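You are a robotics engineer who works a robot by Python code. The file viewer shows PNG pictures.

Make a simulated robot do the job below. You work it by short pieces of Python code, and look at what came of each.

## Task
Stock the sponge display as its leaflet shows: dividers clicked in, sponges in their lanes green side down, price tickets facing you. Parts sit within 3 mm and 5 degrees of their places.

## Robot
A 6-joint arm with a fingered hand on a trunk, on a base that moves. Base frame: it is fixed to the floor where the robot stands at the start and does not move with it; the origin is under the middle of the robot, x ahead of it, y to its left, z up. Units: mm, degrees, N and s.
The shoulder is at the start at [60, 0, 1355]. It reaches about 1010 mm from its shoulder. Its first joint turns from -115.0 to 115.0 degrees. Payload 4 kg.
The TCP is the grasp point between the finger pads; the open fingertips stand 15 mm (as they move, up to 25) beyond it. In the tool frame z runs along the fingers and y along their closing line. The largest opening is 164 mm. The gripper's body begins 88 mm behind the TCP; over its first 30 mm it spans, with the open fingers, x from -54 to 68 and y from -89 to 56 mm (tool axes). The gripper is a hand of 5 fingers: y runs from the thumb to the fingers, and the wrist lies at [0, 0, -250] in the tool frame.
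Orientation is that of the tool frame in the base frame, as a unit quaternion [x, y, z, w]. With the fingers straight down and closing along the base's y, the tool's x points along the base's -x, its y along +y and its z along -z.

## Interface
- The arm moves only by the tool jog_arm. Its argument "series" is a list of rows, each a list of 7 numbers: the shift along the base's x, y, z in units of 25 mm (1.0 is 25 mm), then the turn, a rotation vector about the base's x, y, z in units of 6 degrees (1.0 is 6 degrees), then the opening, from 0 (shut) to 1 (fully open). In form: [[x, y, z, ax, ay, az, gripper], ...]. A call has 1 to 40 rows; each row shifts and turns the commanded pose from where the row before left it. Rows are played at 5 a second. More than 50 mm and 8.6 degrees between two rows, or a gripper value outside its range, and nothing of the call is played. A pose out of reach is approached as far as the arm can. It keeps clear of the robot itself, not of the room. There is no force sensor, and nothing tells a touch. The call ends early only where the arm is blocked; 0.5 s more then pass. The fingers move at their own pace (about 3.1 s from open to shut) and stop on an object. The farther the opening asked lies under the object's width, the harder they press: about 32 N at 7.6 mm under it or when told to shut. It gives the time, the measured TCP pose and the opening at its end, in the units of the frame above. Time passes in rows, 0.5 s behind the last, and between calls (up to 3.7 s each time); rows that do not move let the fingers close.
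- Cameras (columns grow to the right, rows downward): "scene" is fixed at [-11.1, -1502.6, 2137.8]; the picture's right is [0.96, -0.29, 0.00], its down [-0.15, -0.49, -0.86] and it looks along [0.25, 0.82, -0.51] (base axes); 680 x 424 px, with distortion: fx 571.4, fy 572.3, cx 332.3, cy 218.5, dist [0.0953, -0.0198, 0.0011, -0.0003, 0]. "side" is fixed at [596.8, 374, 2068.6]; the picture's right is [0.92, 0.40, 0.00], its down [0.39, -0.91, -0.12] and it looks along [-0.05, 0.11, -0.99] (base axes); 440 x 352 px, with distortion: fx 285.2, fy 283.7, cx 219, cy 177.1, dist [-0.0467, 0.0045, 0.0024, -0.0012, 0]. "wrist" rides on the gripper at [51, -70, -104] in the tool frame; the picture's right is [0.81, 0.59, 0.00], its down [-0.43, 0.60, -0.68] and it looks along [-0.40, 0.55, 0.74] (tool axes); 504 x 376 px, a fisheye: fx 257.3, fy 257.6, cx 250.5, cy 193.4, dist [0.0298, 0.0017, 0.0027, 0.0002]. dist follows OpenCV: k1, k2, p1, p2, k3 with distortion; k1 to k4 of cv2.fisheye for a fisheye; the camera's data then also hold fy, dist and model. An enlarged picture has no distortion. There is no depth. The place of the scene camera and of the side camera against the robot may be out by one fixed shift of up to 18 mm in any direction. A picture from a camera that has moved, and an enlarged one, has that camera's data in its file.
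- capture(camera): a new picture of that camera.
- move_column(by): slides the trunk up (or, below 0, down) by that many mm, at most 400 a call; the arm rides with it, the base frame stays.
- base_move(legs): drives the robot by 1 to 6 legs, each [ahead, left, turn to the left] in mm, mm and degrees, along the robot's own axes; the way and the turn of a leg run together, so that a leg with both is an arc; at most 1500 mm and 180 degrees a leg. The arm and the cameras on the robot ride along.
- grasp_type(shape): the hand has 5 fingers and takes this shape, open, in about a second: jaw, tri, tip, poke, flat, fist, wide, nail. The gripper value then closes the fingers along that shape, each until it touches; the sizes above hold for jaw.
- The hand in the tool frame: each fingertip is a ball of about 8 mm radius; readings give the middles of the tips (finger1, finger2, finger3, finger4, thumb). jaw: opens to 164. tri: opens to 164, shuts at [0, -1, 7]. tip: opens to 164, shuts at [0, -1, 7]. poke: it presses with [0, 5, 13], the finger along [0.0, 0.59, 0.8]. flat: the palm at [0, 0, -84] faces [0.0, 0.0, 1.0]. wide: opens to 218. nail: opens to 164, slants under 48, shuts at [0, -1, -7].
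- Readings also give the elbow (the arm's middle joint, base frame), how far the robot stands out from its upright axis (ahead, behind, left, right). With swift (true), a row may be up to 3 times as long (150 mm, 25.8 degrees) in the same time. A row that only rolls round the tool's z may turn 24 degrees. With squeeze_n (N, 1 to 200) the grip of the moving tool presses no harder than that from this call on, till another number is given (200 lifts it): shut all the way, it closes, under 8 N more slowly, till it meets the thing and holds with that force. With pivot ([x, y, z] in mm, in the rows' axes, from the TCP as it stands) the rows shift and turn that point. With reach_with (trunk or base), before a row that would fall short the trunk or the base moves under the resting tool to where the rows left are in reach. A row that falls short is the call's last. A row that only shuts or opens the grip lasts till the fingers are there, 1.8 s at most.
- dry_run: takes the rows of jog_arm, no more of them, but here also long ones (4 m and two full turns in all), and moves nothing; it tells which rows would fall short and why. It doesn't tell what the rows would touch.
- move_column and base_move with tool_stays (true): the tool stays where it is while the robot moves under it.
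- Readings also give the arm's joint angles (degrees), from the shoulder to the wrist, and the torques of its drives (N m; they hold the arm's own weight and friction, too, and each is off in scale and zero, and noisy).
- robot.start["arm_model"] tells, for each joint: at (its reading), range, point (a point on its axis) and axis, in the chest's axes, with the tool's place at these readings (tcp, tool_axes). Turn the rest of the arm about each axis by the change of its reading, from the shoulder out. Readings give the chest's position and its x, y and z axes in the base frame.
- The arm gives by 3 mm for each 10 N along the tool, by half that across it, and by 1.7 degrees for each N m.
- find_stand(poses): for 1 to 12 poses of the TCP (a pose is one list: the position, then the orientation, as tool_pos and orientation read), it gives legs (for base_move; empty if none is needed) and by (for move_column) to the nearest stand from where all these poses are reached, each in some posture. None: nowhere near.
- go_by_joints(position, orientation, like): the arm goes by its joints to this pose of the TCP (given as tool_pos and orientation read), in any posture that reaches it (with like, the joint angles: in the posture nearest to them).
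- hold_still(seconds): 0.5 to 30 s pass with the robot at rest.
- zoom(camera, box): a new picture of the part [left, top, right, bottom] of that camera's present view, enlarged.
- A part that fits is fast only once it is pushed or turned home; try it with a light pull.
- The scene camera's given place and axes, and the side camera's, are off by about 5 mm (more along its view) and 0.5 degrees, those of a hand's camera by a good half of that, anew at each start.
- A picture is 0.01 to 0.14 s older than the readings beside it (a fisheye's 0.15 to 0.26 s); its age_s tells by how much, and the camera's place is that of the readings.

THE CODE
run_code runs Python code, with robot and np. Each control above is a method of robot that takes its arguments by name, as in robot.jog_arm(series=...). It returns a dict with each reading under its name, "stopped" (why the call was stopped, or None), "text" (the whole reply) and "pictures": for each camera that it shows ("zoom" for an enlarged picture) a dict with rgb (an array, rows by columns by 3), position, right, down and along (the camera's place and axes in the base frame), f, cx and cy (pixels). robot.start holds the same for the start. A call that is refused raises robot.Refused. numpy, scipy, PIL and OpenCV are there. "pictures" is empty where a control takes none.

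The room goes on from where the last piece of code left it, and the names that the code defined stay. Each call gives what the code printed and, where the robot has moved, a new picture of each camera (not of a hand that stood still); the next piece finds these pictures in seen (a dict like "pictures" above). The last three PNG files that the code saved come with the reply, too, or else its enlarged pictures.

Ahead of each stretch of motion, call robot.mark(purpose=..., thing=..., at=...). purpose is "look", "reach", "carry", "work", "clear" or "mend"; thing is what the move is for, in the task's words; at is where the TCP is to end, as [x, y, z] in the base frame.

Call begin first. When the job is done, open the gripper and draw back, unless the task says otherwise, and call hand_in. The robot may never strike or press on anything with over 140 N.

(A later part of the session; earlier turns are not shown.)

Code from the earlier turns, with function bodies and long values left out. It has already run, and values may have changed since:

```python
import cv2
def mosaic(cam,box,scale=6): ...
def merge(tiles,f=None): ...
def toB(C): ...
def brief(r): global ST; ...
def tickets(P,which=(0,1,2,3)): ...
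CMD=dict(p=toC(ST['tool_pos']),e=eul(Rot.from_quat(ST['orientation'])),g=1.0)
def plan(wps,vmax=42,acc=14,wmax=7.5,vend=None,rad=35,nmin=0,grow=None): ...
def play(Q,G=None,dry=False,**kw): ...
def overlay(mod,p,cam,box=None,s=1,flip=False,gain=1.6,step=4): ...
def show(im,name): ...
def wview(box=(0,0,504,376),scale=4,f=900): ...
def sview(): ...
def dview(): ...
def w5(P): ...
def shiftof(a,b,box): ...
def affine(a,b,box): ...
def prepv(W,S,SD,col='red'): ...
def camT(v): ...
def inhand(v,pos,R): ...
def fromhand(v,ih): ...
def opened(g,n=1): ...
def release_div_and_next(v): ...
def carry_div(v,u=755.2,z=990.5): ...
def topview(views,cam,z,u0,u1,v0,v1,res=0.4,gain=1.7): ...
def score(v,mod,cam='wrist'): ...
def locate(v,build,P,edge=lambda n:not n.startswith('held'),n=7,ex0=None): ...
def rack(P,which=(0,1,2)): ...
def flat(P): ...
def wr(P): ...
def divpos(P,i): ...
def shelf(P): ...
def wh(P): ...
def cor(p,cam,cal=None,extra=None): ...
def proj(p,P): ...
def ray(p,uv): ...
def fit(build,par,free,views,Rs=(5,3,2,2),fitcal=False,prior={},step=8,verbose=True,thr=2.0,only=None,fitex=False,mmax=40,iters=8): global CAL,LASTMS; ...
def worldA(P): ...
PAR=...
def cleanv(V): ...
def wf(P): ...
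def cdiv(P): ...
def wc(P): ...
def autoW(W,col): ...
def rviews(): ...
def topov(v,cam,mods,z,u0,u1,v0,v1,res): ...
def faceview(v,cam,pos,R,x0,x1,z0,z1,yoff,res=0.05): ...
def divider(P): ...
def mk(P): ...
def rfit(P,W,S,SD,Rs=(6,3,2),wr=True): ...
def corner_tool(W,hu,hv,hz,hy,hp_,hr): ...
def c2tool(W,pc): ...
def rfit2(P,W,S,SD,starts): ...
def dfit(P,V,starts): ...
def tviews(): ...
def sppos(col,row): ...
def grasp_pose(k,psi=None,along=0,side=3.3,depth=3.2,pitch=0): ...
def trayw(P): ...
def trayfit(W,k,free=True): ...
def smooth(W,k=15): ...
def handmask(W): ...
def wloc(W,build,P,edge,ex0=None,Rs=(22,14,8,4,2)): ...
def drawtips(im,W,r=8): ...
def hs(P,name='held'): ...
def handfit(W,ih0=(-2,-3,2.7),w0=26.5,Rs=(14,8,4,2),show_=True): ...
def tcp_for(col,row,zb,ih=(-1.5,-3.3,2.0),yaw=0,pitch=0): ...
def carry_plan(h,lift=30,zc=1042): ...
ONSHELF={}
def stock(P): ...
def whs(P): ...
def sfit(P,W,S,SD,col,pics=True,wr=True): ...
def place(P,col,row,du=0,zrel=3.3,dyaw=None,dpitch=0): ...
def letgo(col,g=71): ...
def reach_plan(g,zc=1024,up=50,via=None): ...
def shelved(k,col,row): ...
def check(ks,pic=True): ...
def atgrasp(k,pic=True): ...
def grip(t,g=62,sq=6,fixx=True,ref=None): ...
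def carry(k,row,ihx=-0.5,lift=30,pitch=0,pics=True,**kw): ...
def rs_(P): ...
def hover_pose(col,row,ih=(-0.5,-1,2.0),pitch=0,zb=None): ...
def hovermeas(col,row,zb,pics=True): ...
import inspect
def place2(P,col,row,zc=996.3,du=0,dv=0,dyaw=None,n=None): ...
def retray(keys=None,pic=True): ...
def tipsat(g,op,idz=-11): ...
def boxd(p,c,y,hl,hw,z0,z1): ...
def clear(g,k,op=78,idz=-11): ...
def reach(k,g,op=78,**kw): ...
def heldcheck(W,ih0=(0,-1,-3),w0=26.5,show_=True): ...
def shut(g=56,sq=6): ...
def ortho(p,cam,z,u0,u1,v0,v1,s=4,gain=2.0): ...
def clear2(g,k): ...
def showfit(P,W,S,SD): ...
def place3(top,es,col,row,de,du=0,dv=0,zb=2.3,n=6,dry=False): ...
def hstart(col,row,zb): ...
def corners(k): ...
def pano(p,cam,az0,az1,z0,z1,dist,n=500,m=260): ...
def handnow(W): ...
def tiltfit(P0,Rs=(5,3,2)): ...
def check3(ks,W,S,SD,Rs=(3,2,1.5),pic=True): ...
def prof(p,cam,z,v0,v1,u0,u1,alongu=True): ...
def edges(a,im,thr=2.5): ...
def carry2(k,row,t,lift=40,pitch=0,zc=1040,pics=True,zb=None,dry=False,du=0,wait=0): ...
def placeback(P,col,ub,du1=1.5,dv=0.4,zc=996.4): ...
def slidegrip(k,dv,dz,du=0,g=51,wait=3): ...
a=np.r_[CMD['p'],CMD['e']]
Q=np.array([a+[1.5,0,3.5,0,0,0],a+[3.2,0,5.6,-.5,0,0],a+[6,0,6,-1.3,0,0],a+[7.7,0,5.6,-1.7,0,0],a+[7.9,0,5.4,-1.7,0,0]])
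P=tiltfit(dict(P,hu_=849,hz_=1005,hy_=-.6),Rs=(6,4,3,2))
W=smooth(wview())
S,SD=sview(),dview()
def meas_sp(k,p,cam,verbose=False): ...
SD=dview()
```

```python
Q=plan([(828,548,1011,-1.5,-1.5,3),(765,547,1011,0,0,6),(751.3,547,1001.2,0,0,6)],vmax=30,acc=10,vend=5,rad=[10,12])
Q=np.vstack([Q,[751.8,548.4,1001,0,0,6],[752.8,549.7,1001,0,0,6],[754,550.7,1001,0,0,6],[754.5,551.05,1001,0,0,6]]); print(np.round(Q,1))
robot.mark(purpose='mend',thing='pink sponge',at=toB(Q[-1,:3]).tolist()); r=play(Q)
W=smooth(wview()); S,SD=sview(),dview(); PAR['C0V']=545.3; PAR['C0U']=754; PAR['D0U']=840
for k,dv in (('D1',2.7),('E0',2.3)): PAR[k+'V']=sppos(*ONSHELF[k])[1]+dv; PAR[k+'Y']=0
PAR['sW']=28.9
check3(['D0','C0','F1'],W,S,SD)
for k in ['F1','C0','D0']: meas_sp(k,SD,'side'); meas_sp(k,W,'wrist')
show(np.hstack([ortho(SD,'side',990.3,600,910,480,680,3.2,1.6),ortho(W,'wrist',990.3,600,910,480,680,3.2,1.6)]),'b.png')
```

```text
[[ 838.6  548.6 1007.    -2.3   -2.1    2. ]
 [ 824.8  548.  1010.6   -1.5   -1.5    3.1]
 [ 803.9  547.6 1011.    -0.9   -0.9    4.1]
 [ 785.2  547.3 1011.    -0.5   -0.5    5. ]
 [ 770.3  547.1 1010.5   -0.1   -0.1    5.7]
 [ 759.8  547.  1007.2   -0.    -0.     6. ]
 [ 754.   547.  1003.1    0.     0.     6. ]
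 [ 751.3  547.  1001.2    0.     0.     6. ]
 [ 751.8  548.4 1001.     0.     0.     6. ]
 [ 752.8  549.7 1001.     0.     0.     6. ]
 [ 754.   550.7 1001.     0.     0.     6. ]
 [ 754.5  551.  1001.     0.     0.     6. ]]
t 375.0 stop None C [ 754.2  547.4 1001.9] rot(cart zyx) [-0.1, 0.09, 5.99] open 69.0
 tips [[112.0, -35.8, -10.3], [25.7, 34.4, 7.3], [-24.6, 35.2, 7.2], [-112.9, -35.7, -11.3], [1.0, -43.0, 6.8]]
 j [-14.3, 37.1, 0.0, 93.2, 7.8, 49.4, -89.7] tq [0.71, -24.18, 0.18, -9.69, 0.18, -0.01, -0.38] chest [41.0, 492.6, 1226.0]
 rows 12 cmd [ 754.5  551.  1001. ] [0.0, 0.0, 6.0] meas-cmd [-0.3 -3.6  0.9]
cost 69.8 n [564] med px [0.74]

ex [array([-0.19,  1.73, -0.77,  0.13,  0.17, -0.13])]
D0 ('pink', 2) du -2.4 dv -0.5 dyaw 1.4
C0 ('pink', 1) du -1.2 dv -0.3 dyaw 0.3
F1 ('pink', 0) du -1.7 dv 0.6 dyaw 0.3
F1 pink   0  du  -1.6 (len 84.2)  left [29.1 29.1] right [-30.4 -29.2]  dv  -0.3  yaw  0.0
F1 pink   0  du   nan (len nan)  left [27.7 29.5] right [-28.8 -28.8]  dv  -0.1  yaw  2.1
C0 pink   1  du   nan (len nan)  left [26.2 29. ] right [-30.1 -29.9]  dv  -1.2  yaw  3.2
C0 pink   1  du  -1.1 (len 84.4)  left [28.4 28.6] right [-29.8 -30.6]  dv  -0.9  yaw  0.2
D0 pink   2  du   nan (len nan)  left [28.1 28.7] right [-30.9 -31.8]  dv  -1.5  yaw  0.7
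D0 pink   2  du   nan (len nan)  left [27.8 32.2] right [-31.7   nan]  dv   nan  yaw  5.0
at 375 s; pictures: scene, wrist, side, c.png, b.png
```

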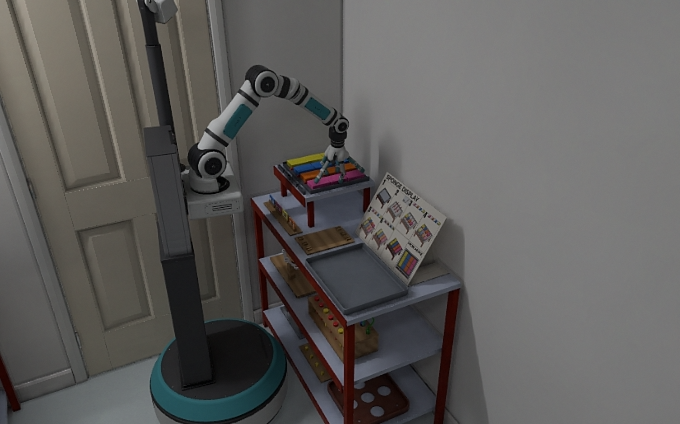

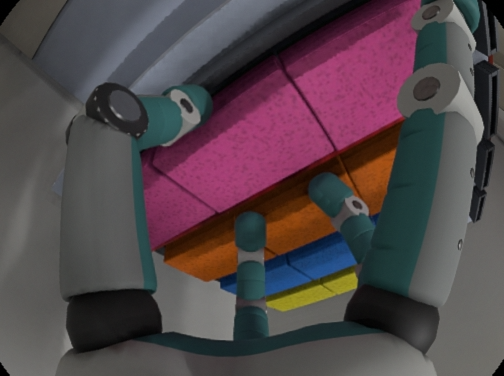

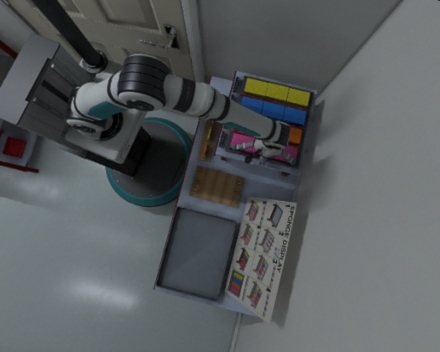

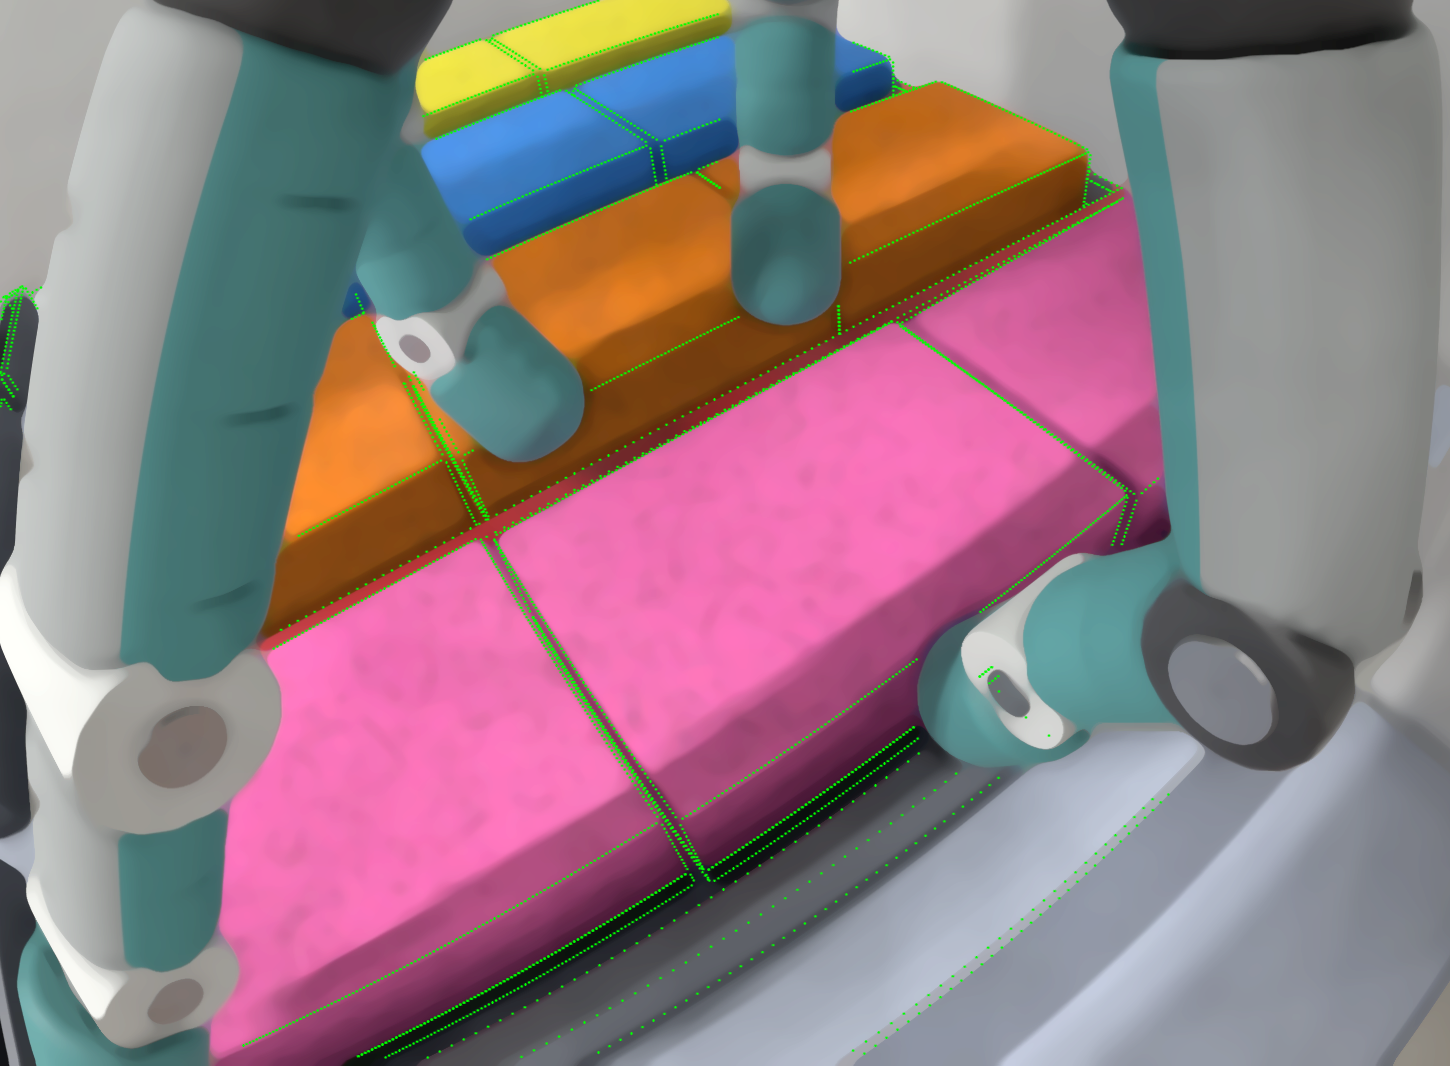

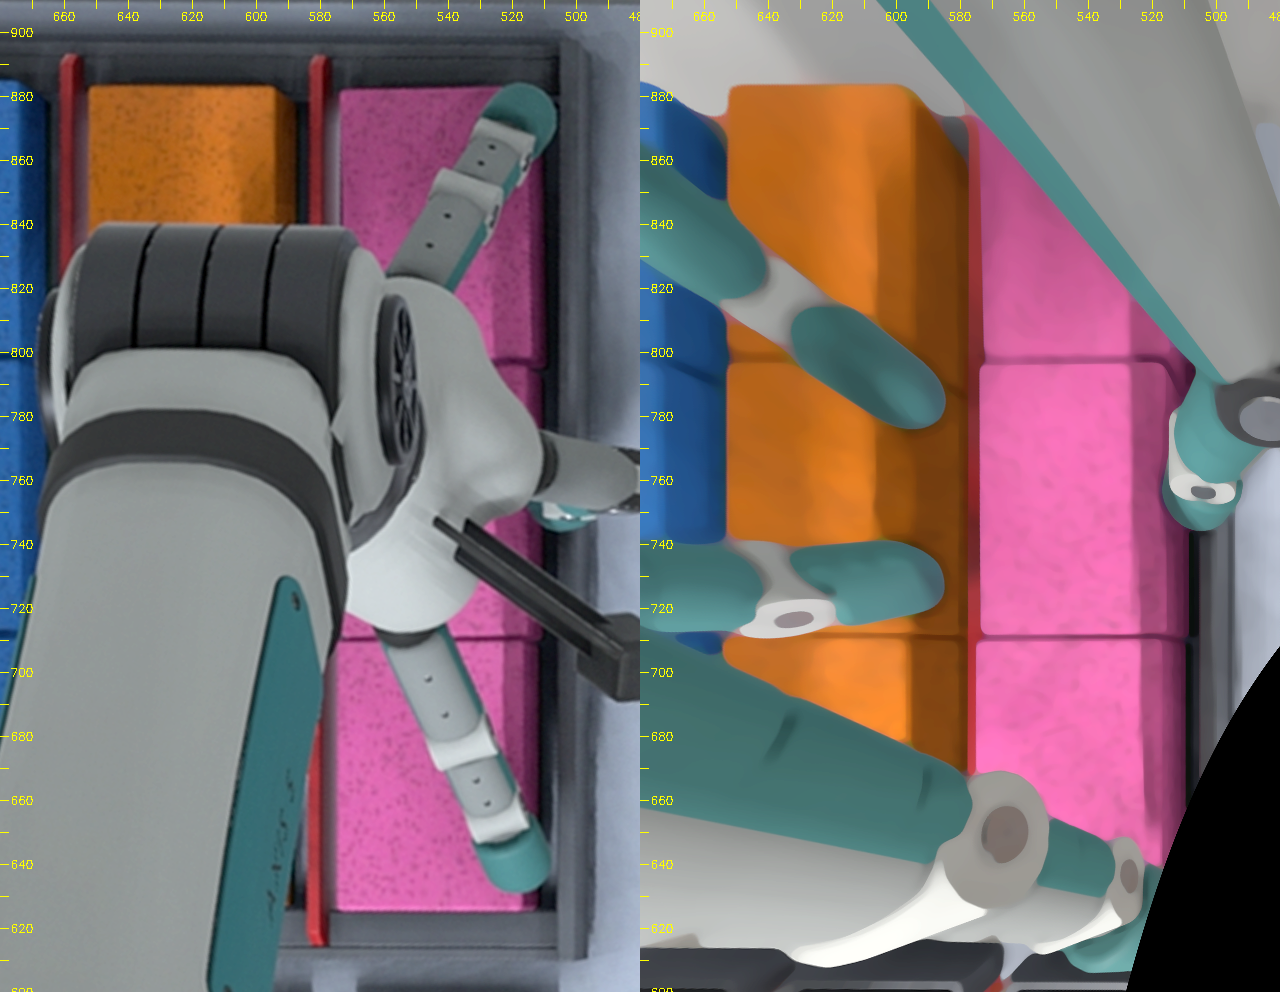

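```python
zz=1001.3
Q=plan([(754.5,549,1017,0,0,5),(838,790,1019,0,0,-6),(839,789,zz,0,0,-6)],vmax=40,acc=12,vend=5,rad=[14,18])
Q=np.vstack([Q,[839.2,786.6,zz,0,0,-6],[839.6,784.6,zz,0,0,-6],[840,783.5,zz,0,0,-6],[840,783.2,zz,0,0,-6]]); print(np.round(Q,1))
r=play(Q,dry=True)
if 'every row is in reach' in r['text']:
    robot.mark(purpose='mend',thing='yellow sponge',at=toB(Q[-1,:3]).tolist()); r=play(Q)
    W=smooth(wview()); S,SD=sview(),dview(); PAR['E0V']=780.6
    check3(['E0','D1'],W,S,SD)
    for k in ['D1','E0']: meas_sp(k,SD,'side'); meas_sp(k,W,'wrist')
    for k in ['A1','E1','B0','B1','A0','F0','F1','C0','D0']: meas_sp(k,SD,'side')
    show(np.hstack([ortho(SD,'side',990.3,600,910,480,840,2.8,1.6),ortho(W,'wrist',990.3,600,910,700,840,2.8,1.6)]),'b.png')
```

```text
[[ 754.5  550.  1009.4    0.     0.     5.5]
 [ 759.6  563.6 1017.1    0.     0.     4.3]
 [ 769.1  591.  1017.3    0.     0.     3.1]
 [ 781.   625.6 1017.6    0.     0.     1.5]
 [ 793.1  660.4 1017.9    0.     0.    -0.1]
 [ 804.1  692.3 1018.2    0.     0.    -1.5]
 [ 813.8  720.1 1018.4    0.     0.    -2.8]
 [ 822.   743.9 1018.6    0.     0.    -3.9]
 [ 828.9  763.6 1018.8    0.     0.    -4.8]
 [ 834.3  779.3 1018.5    0.     0.    -5.5]
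 [ 838.1  789.1 1013.1    0.     0.    -6. ]
 [ 838.8  789.2 1005.1    0.     0.    -6. ]
 [ 839.   789.  1001.3    0.     0.    -6. ]
 [ 839.2  786.6 1001.3    0.     0.    -6. ]
 [ 839.6  784.6 1001.3    0.     0.    -6. ]
 [ 840.   783.5 1001.3    0.     0.    -6. ]
 [ 840.   783.2 1001.3    0.     0.    -6. ]]
17 every row is in reach
fingertips at the last pose, as now bent (base frame): [[598.0, 854.0, 1016.0], [672.0, 936.0, 991.0], [722.0, 944.0, 991.0], [819.0, 889.0, 1017.0], [710.0, 862.0, 1000.0]]
t 378.6 stop None C [ 842.1  781.6 1001.9] rot(cart zyx) [-0.23, -0.0, -5.75] open 69.0
 tips [[112.0, -35.8, -10.3], [25.7, 34.4, 7.3], [-24.6, 35.2, 7.2], [-112.9, -35.7, -11.3], [1.0, -43.0, 6.8]]
 j [-35.9, 67.6, 0.0, 37.9, -5.2, 77.1, -61.5] tq [-0.04, -31.92, 0.43, -11.38, -0.1, -0.03, -0.3] chest [42.4, 493.7, 1225.2]
 rows 17 cmd [ 840.   783.2 1001.3] [0.0, 0.0, -6.0] meas-cmd [ 2.1 -1.6  0.6]
cost 68.5 n [313] med px [1.07]

ex [array([-0.83,  0.29, -1.39, -0.53, -0.19,  0.72])]
E0 ('yellow', 2) du -0.7 dv 1.2 dyaw -0.9
D1 ('yellow', 1) du -1.9 dv 3.3 dyaw -0.3
D1 yellow 1  du  -1.8 (len 84.2)  left [31.6 31.9] right [-26.5 -26.8]  dv   2.5  yaw  0.3
D1 yellow 1  du   nan (len nan)  left [32.8 31.9] right [-30.1 -30.7]  dv   0.9  yaw -1.0
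E0 yellow 2  du  -0.7 (len 85.2)  left [30.6  nan] right [-27.5 -27.6]  dv   nan  yaw  nan
E0 yellow 2  du  -1.2 (len 85.3)  left [30.5 29.8] right [-31.8 -28.7]  dv  -0.0  yaw -0.8
A1 blue   0  du  -1.3 (len 84.1)  left [28.6 28.8] right [-29.6 -29.4]  dv  -0.4  yaw  0.2
E1 blue   1  du  -0.6 (len 84.2)  left [29.2 29.7] right [-29.1 -28.8]  dv   0.3  yaw  0.6
B0 blue   2  du   0.9 (len 84.9)  left [29.9 30.2] right [-28.4 -28.4]  dv   0.8  yaw  0.3
B1 orange 0  du  -1.0 (len 84.4)  left [29.5 29.6] right [-28.5 -28.6]  dv   0.5  yaw  0.1
A0 orange 1  du  -1.2 (len 84.0)  left [28.4 28.5] right [-29.5 -29.5]  dv  -0.5  yaw  0.1
F0 orange 2  du  -0.6 (len 84.7)  left [28.7 28.8] right [-29.3 -29.5]  dv  -0.3  yaw  0.1
F1 pink   0  du  -1.5 (len 84.4)  left [29.  30.3] right [-28.9 -29. ]  dv   0.4  yaw  1.5
C0 pink   1  du  -1.5 (len 83.9)  left [29.  27.8] right [-30.  -29.8]  dv  -0.8  yaw -1.4
D0 pink   2  du  -1.0 (len 84.7)  left [27.4 27.9] right [-30.8 -29.7]  dv  -1.3  yaw  0.6
at 379 s; pictures: scene, wrist, side, c.png, b.png
```

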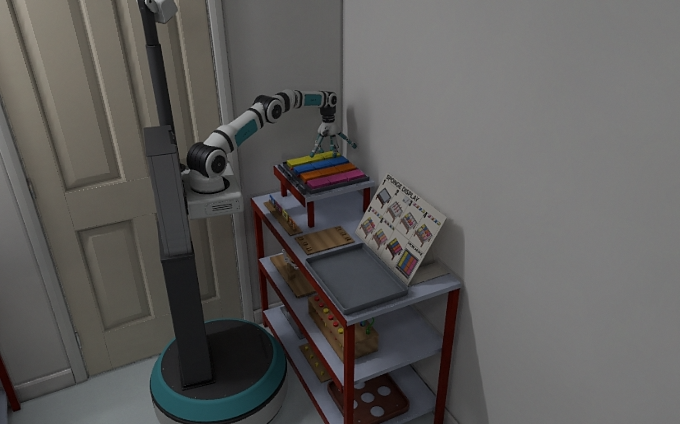

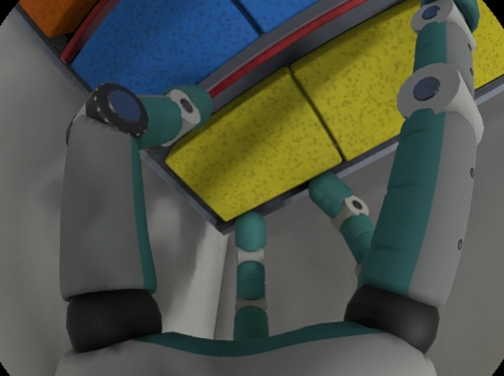

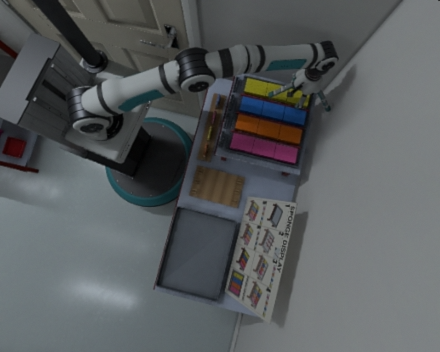

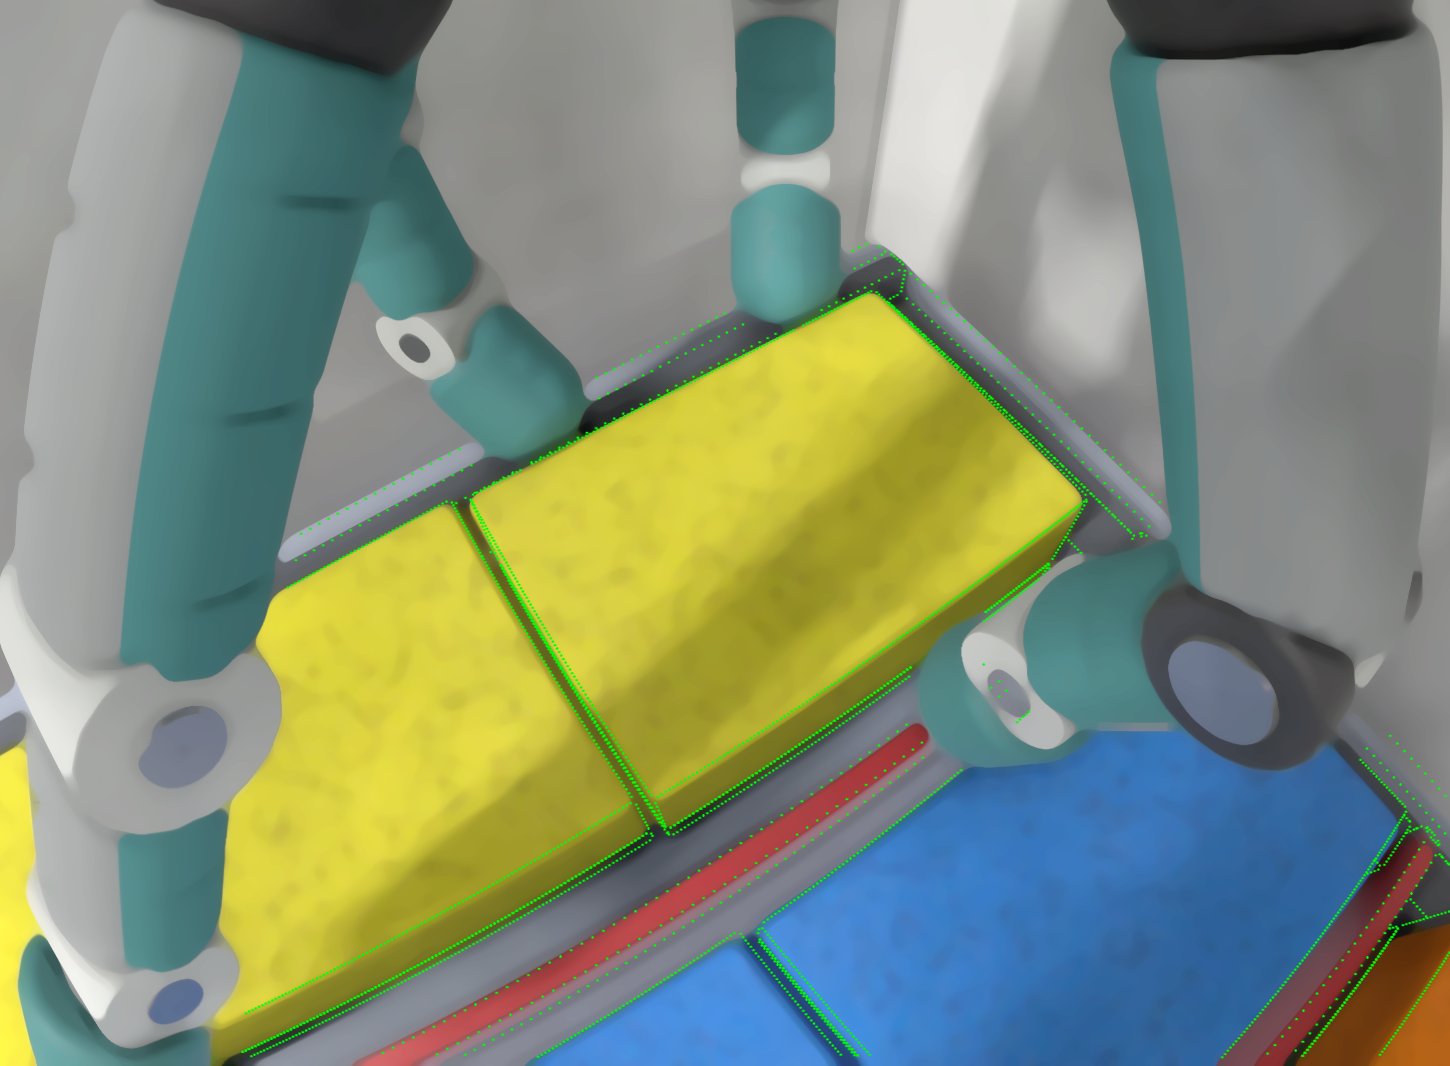

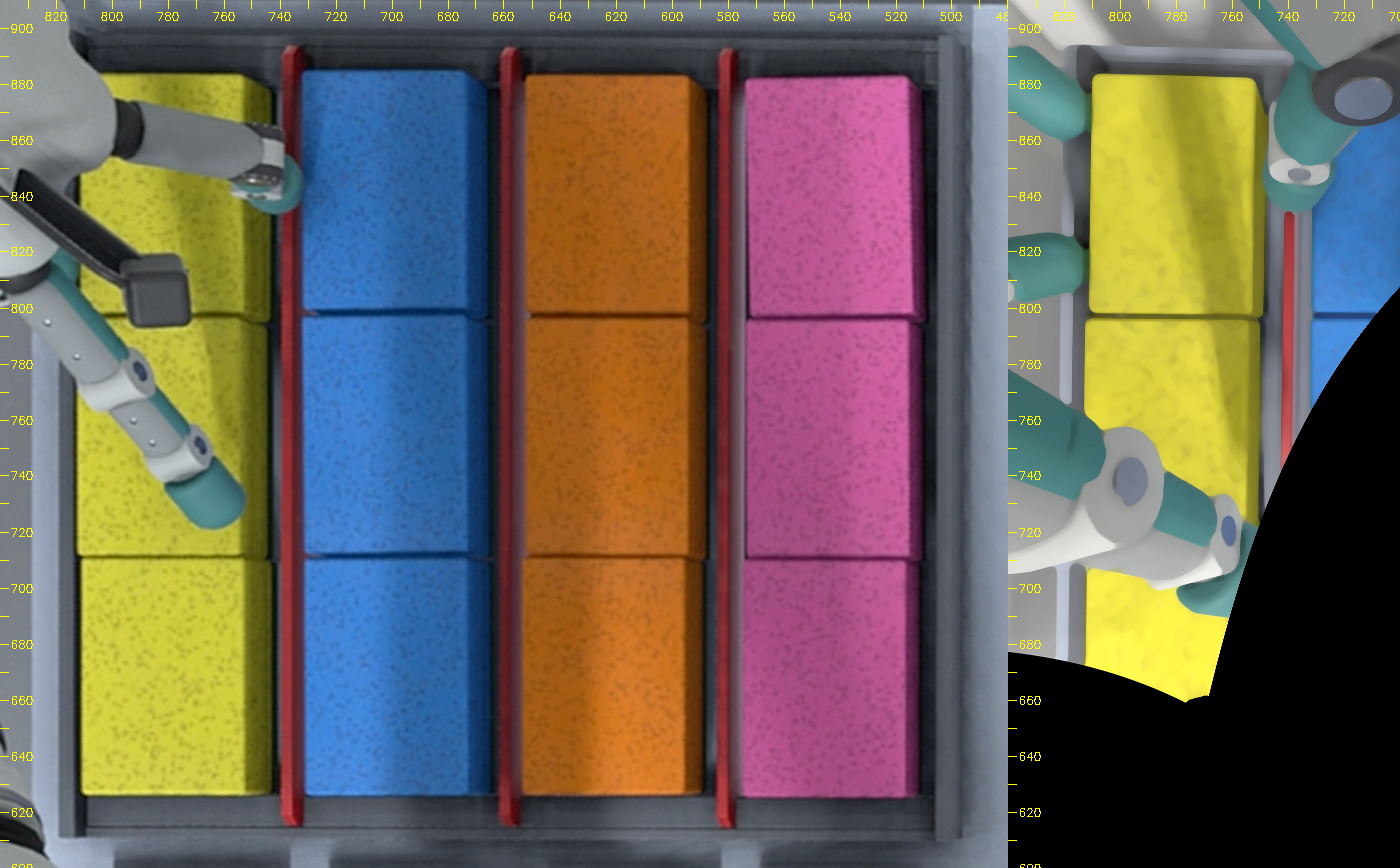

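```python
E=[0,0,-6]
Q=np.array([[840.2,782.2,zz]+E,[840.3,781.9,zz]+E,[840.3,781.9,zz]+E,[838,786.5,zz+1.5]+E,[822,788.5,zz+3]+E,[793,788.5,zz+3]+E,[766,788.5,zz+2]+E,[753,787.5,zz+.3]+E,[750.8,785.6,zz]+E,[751.8,784.0,zz]+E,[753.4,782.6,zz]+E,[754.2,782.0,zz]+E,[754.2,782.0,zz]+E])
robot.mark(purpose='mend',thing='yellow sponge',at=toB(Q[-1,:3]).tolist()); r=play(Q)
W=smooth(wview()); S,SD=sview(),dview(); PAR['E0V']=780.8; PAR['D1V']=781; PAR['D1U']=755; PAR['E0Y']=0
check3(['E0','D1','C1'],W,S,SD)
for k in ['C1','D1','E0']: meas_sp(k,SD,'side'); meas_sp(k,W,'wrist')
show(np.hstack([ortho(SD,'side',990.3,600,910,640,840,3.2,1.6),ortho(W,'wrist',990.3,600,910,700,840,3.2,1.6)]),'b.png')
```

```text
t 381.3 stop None C [ 753.9  779.5 1001.5] rot(cart zyx) [-0.23, 0.16, -6.32] open 69.0
 tips [[112.0, -35.8, -10.3], [25.7, 34.4, 7.3], [-24.6, 35.2, 7.2], [-112.9, -35.7, -11.3], [1.0, -43.0, 6.8]]
 j [-39.3, 50.2, 0.0, 69.9, -5.9, 63.1, -56.6] tq [0.18, -28.68, 0.01, -10.56, -0.08, 0.0, -0.31] chest [42.1, 493.6, 1225.3]
 rows 13 cmd [ 754.2  782.  1001.3] [0.0, 0.0, -6.0] meas-cmd [-0.3 -2.5  0.2]
cost 78.8 n [515] med px [0.92]

ex [array([ 0.99,  0.64, -0.97, -0.14,  0.18, -0.33])]
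E0 ('yellow', 2) du -0.7 dv 0.2 dyaw 0.0
D1 ('yellow', 1) du -1.3 dv 0.1 dyaw -0.2
C1 ('yellow', 0) du -1.2 dv 1.1 dyaw 0.2
C1 yellow 0  du  -1.5 (len 84.0)  left [29.9 31.4] right [-28.6 -28.5]  dv   1.1  yaw  1.7
C1 yellow 0  du   nan (len nan)  left [30.6 30.1] right [-28.2 -32. ]  dv   0.1  yaw -0.6
D1 yellow 1  du  -0.9 (len 84.7)  left [28.5 25.6] right [-29.5 -29.6]  dv  -1.3  yaw -3.3
D1 yellow 1  du  -2.4 (len 85.2)  left [29.4 29.1] right [-28.8 -29. ]  dv   0.1  yaw -0.3
E0 yellow 2  du  -0.5 (len 84.8)  left [29.  28.8] right [-29.2 -29.7]  dv  -0.3  yaw -0.2
E0 yellow 2  du   nan (len nan)  left [29.4 29.1] right [-28.8 -29. ]  dv   0.2  yaw -0.3
at 381 s; pictures: scene, wrist, side, c.png, b.png
```

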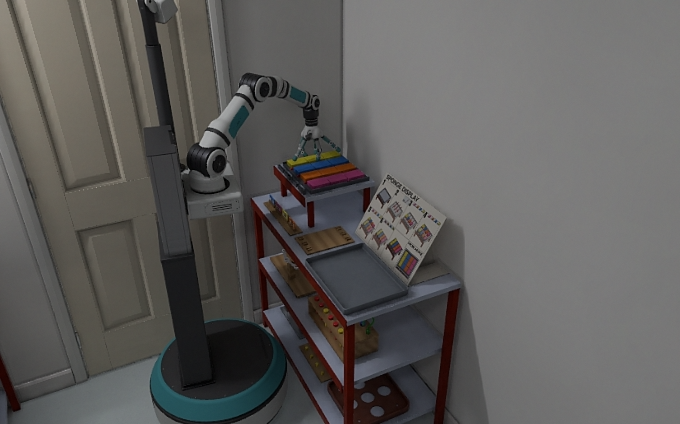

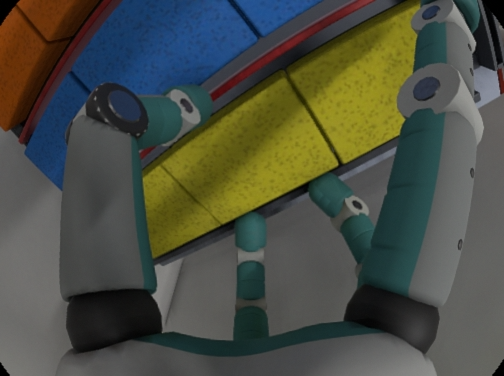

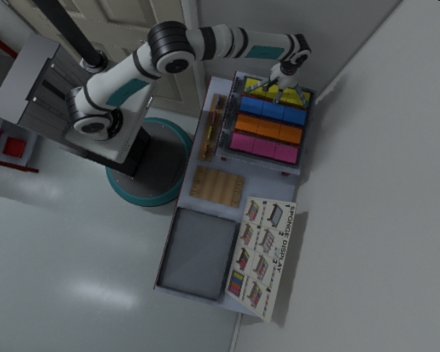

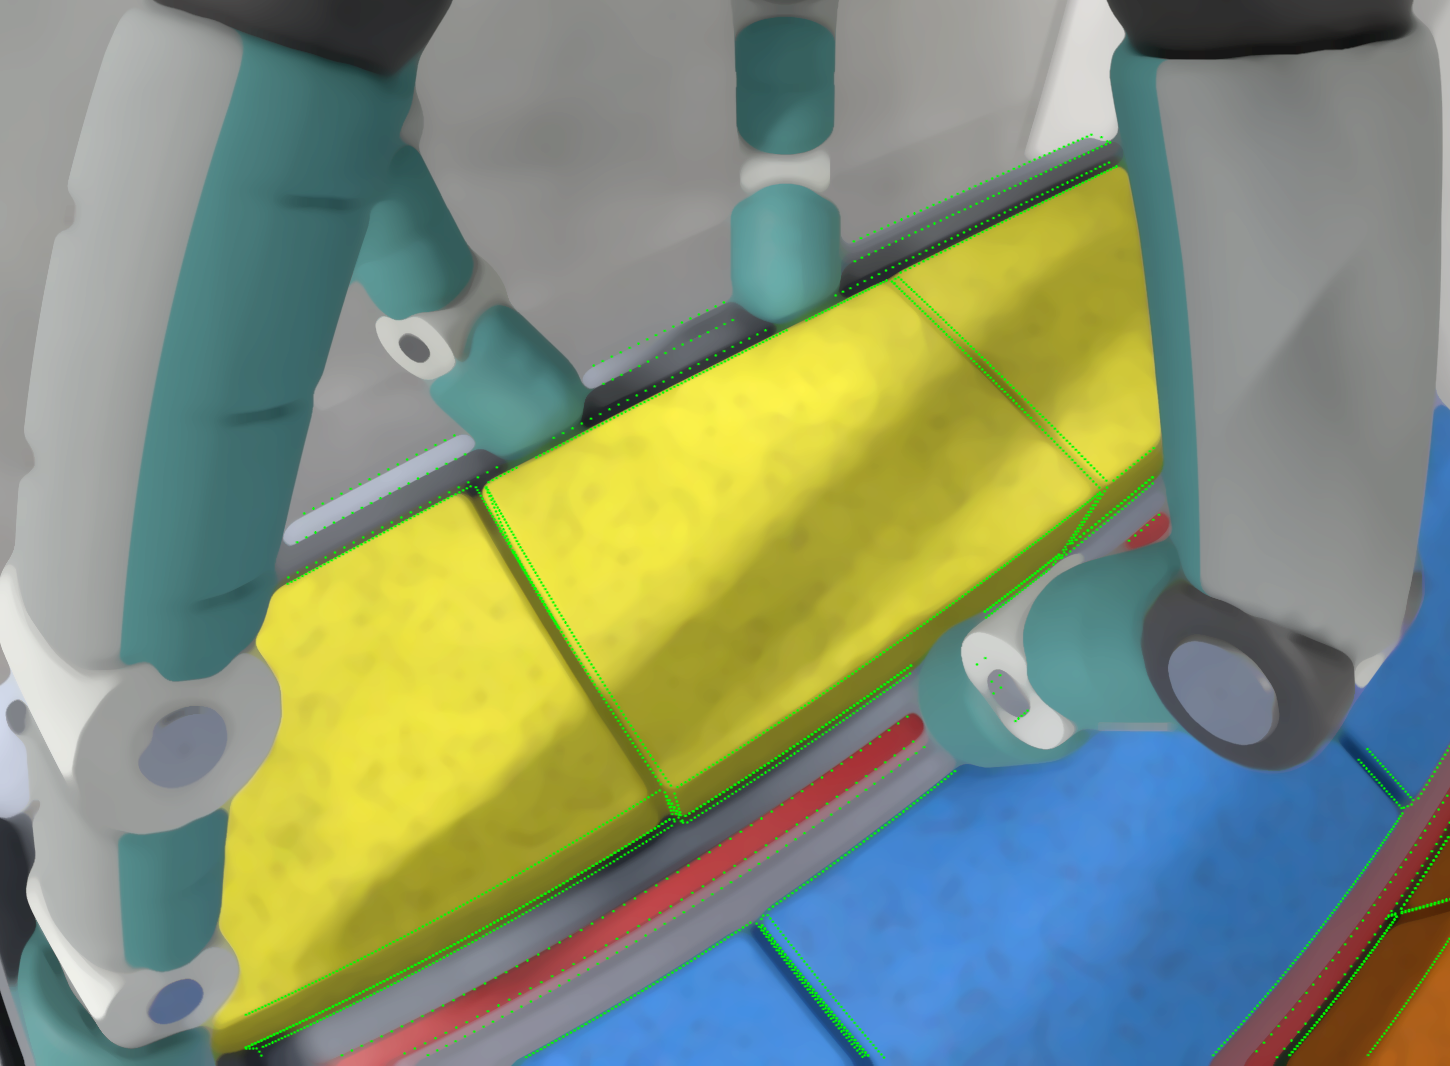

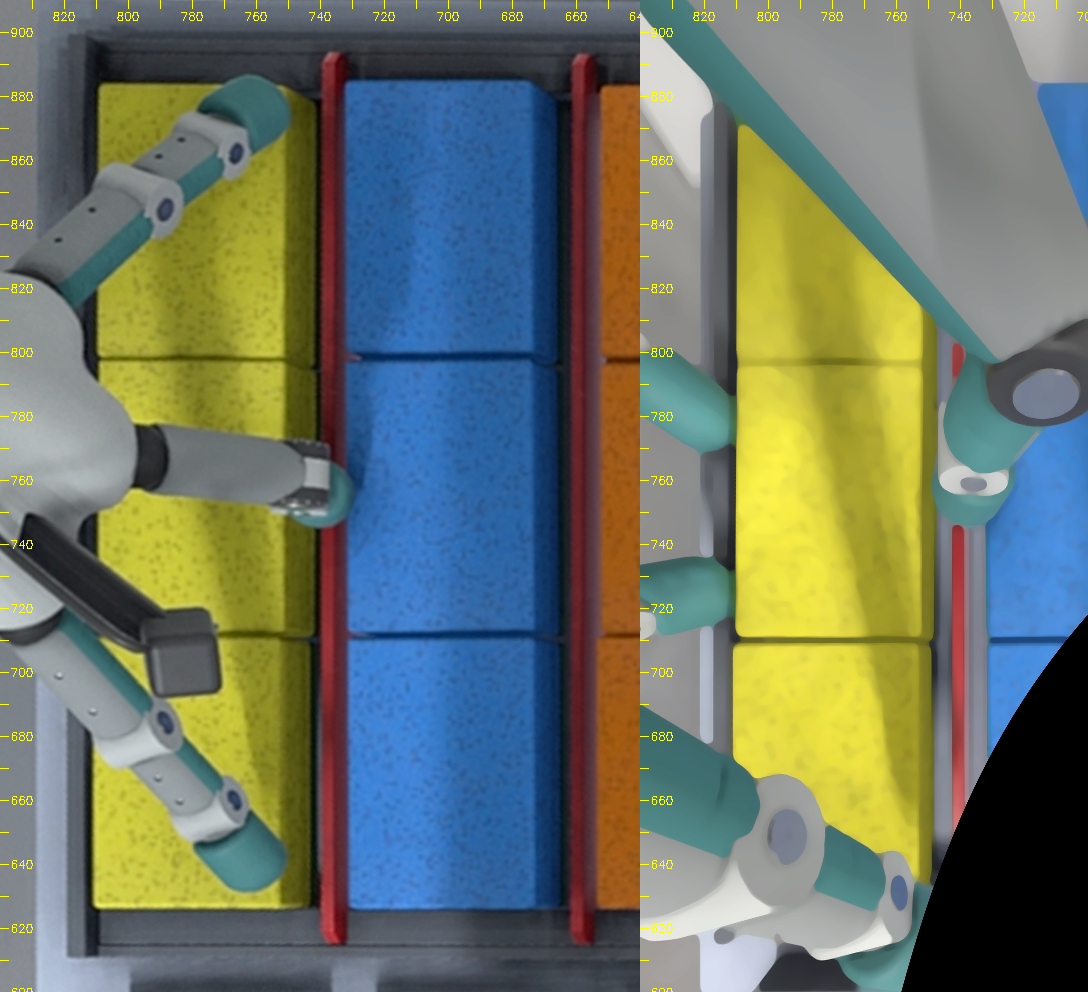

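```python
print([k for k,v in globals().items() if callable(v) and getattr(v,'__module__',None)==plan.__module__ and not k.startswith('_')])
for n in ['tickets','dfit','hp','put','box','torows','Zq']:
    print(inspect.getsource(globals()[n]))
print(robot.start['arm_model']); print({k:ST[k] for k in ST if k not in('pictures','text')})
KS=merge(mosaic('scene',[250,180,320,245])); KD=merge(mosaic('side',[190,85,235,170]))
for p in (KS,KD): p.pop('edge',None)
m=tickets(PAR)
show(np.hstack([cv2.resize(overlay(m,KS,'scene',None,2.2),None,fx=1,fy=1)]),'a.png'); show(overlay(m,KD,'side',None,2),'b.png')
```

```text
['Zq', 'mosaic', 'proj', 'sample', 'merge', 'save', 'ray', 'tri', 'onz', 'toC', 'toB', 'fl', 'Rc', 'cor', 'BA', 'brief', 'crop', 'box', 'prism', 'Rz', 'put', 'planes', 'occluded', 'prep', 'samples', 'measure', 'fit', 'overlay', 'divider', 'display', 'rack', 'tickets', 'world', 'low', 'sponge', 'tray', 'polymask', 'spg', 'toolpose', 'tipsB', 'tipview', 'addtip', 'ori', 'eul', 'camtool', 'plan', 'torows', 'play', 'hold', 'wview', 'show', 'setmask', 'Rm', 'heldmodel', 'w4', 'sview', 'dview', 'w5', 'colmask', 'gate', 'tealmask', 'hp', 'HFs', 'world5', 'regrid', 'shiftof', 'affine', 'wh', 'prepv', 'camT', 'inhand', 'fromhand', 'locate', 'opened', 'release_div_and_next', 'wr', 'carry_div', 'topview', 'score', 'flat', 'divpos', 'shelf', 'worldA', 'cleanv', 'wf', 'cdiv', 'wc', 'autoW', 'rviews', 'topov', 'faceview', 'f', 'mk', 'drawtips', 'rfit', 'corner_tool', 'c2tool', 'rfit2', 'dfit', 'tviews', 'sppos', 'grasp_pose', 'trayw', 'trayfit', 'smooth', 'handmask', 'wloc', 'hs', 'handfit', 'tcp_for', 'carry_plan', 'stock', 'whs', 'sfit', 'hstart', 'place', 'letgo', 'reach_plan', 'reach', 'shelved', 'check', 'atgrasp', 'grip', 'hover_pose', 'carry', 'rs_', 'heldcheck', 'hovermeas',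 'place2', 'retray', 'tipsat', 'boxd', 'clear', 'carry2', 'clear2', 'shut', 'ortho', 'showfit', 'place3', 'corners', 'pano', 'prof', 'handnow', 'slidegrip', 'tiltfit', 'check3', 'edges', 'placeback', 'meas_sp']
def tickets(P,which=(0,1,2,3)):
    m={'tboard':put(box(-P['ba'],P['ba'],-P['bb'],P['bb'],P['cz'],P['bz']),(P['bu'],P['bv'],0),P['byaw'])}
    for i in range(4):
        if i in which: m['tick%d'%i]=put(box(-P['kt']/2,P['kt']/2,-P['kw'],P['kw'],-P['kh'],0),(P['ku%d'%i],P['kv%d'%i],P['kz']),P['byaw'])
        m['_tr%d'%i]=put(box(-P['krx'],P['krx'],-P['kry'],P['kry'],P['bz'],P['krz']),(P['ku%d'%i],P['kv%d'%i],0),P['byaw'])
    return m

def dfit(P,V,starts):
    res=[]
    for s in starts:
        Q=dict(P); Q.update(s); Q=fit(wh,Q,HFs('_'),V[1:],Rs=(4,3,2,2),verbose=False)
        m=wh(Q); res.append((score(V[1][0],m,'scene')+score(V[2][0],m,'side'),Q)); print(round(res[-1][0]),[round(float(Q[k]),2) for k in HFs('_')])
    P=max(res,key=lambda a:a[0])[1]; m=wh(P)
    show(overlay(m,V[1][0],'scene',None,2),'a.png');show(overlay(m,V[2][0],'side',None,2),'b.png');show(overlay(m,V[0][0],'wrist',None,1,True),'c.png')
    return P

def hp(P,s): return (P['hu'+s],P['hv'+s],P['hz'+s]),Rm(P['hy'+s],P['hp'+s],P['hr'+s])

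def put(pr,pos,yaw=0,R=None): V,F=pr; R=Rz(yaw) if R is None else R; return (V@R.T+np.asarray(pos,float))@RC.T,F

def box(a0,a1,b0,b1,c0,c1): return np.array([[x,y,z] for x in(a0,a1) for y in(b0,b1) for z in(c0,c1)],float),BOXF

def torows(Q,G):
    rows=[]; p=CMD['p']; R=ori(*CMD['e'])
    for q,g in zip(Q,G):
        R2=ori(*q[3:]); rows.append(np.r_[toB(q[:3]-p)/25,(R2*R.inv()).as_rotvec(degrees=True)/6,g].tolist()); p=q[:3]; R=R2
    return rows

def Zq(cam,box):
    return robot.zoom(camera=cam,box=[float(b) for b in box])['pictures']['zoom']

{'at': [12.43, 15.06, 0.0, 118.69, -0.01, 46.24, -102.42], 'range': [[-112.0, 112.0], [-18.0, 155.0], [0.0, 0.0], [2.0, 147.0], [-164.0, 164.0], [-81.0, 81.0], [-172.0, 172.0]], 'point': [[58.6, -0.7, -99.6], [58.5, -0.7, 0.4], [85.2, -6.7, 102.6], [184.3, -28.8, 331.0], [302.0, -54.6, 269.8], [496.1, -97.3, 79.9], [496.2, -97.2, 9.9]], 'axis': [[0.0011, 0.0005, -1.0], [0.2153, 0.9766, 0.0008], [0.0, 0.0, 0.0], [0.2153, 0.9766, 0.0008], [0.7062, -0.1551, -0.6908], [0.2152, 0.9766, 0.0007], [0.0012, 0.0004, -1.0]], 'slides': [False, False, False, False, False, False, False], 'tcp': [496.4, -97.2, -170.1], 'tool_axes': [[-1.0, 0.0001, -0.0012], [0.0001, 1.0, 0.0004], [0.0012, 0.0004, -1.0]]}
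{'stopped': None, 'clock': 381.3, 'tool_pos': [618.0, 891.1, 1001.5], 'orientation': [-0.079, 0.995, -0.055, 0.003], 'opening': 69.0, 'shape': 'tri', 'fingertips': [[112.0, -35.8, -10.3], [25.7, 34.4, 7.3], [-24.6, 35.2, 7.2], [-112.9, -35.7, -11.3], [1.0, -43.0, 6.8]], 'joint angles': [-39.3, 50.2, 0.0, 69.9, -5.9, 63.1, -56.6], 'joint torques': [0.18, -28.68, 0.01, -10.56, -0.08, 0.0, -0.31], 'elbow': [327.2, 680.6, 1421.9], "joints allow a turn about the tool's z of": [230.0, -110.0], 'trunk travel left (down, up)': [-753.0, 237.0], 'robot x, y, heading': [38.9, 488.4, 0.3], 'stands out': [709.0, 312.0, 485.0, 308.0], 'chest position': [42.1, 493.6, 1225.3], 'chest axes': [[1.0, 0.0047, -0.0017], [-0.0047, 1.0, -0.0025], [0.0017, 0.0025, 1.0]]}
at 381 s; pictures: a.png, b.png
```

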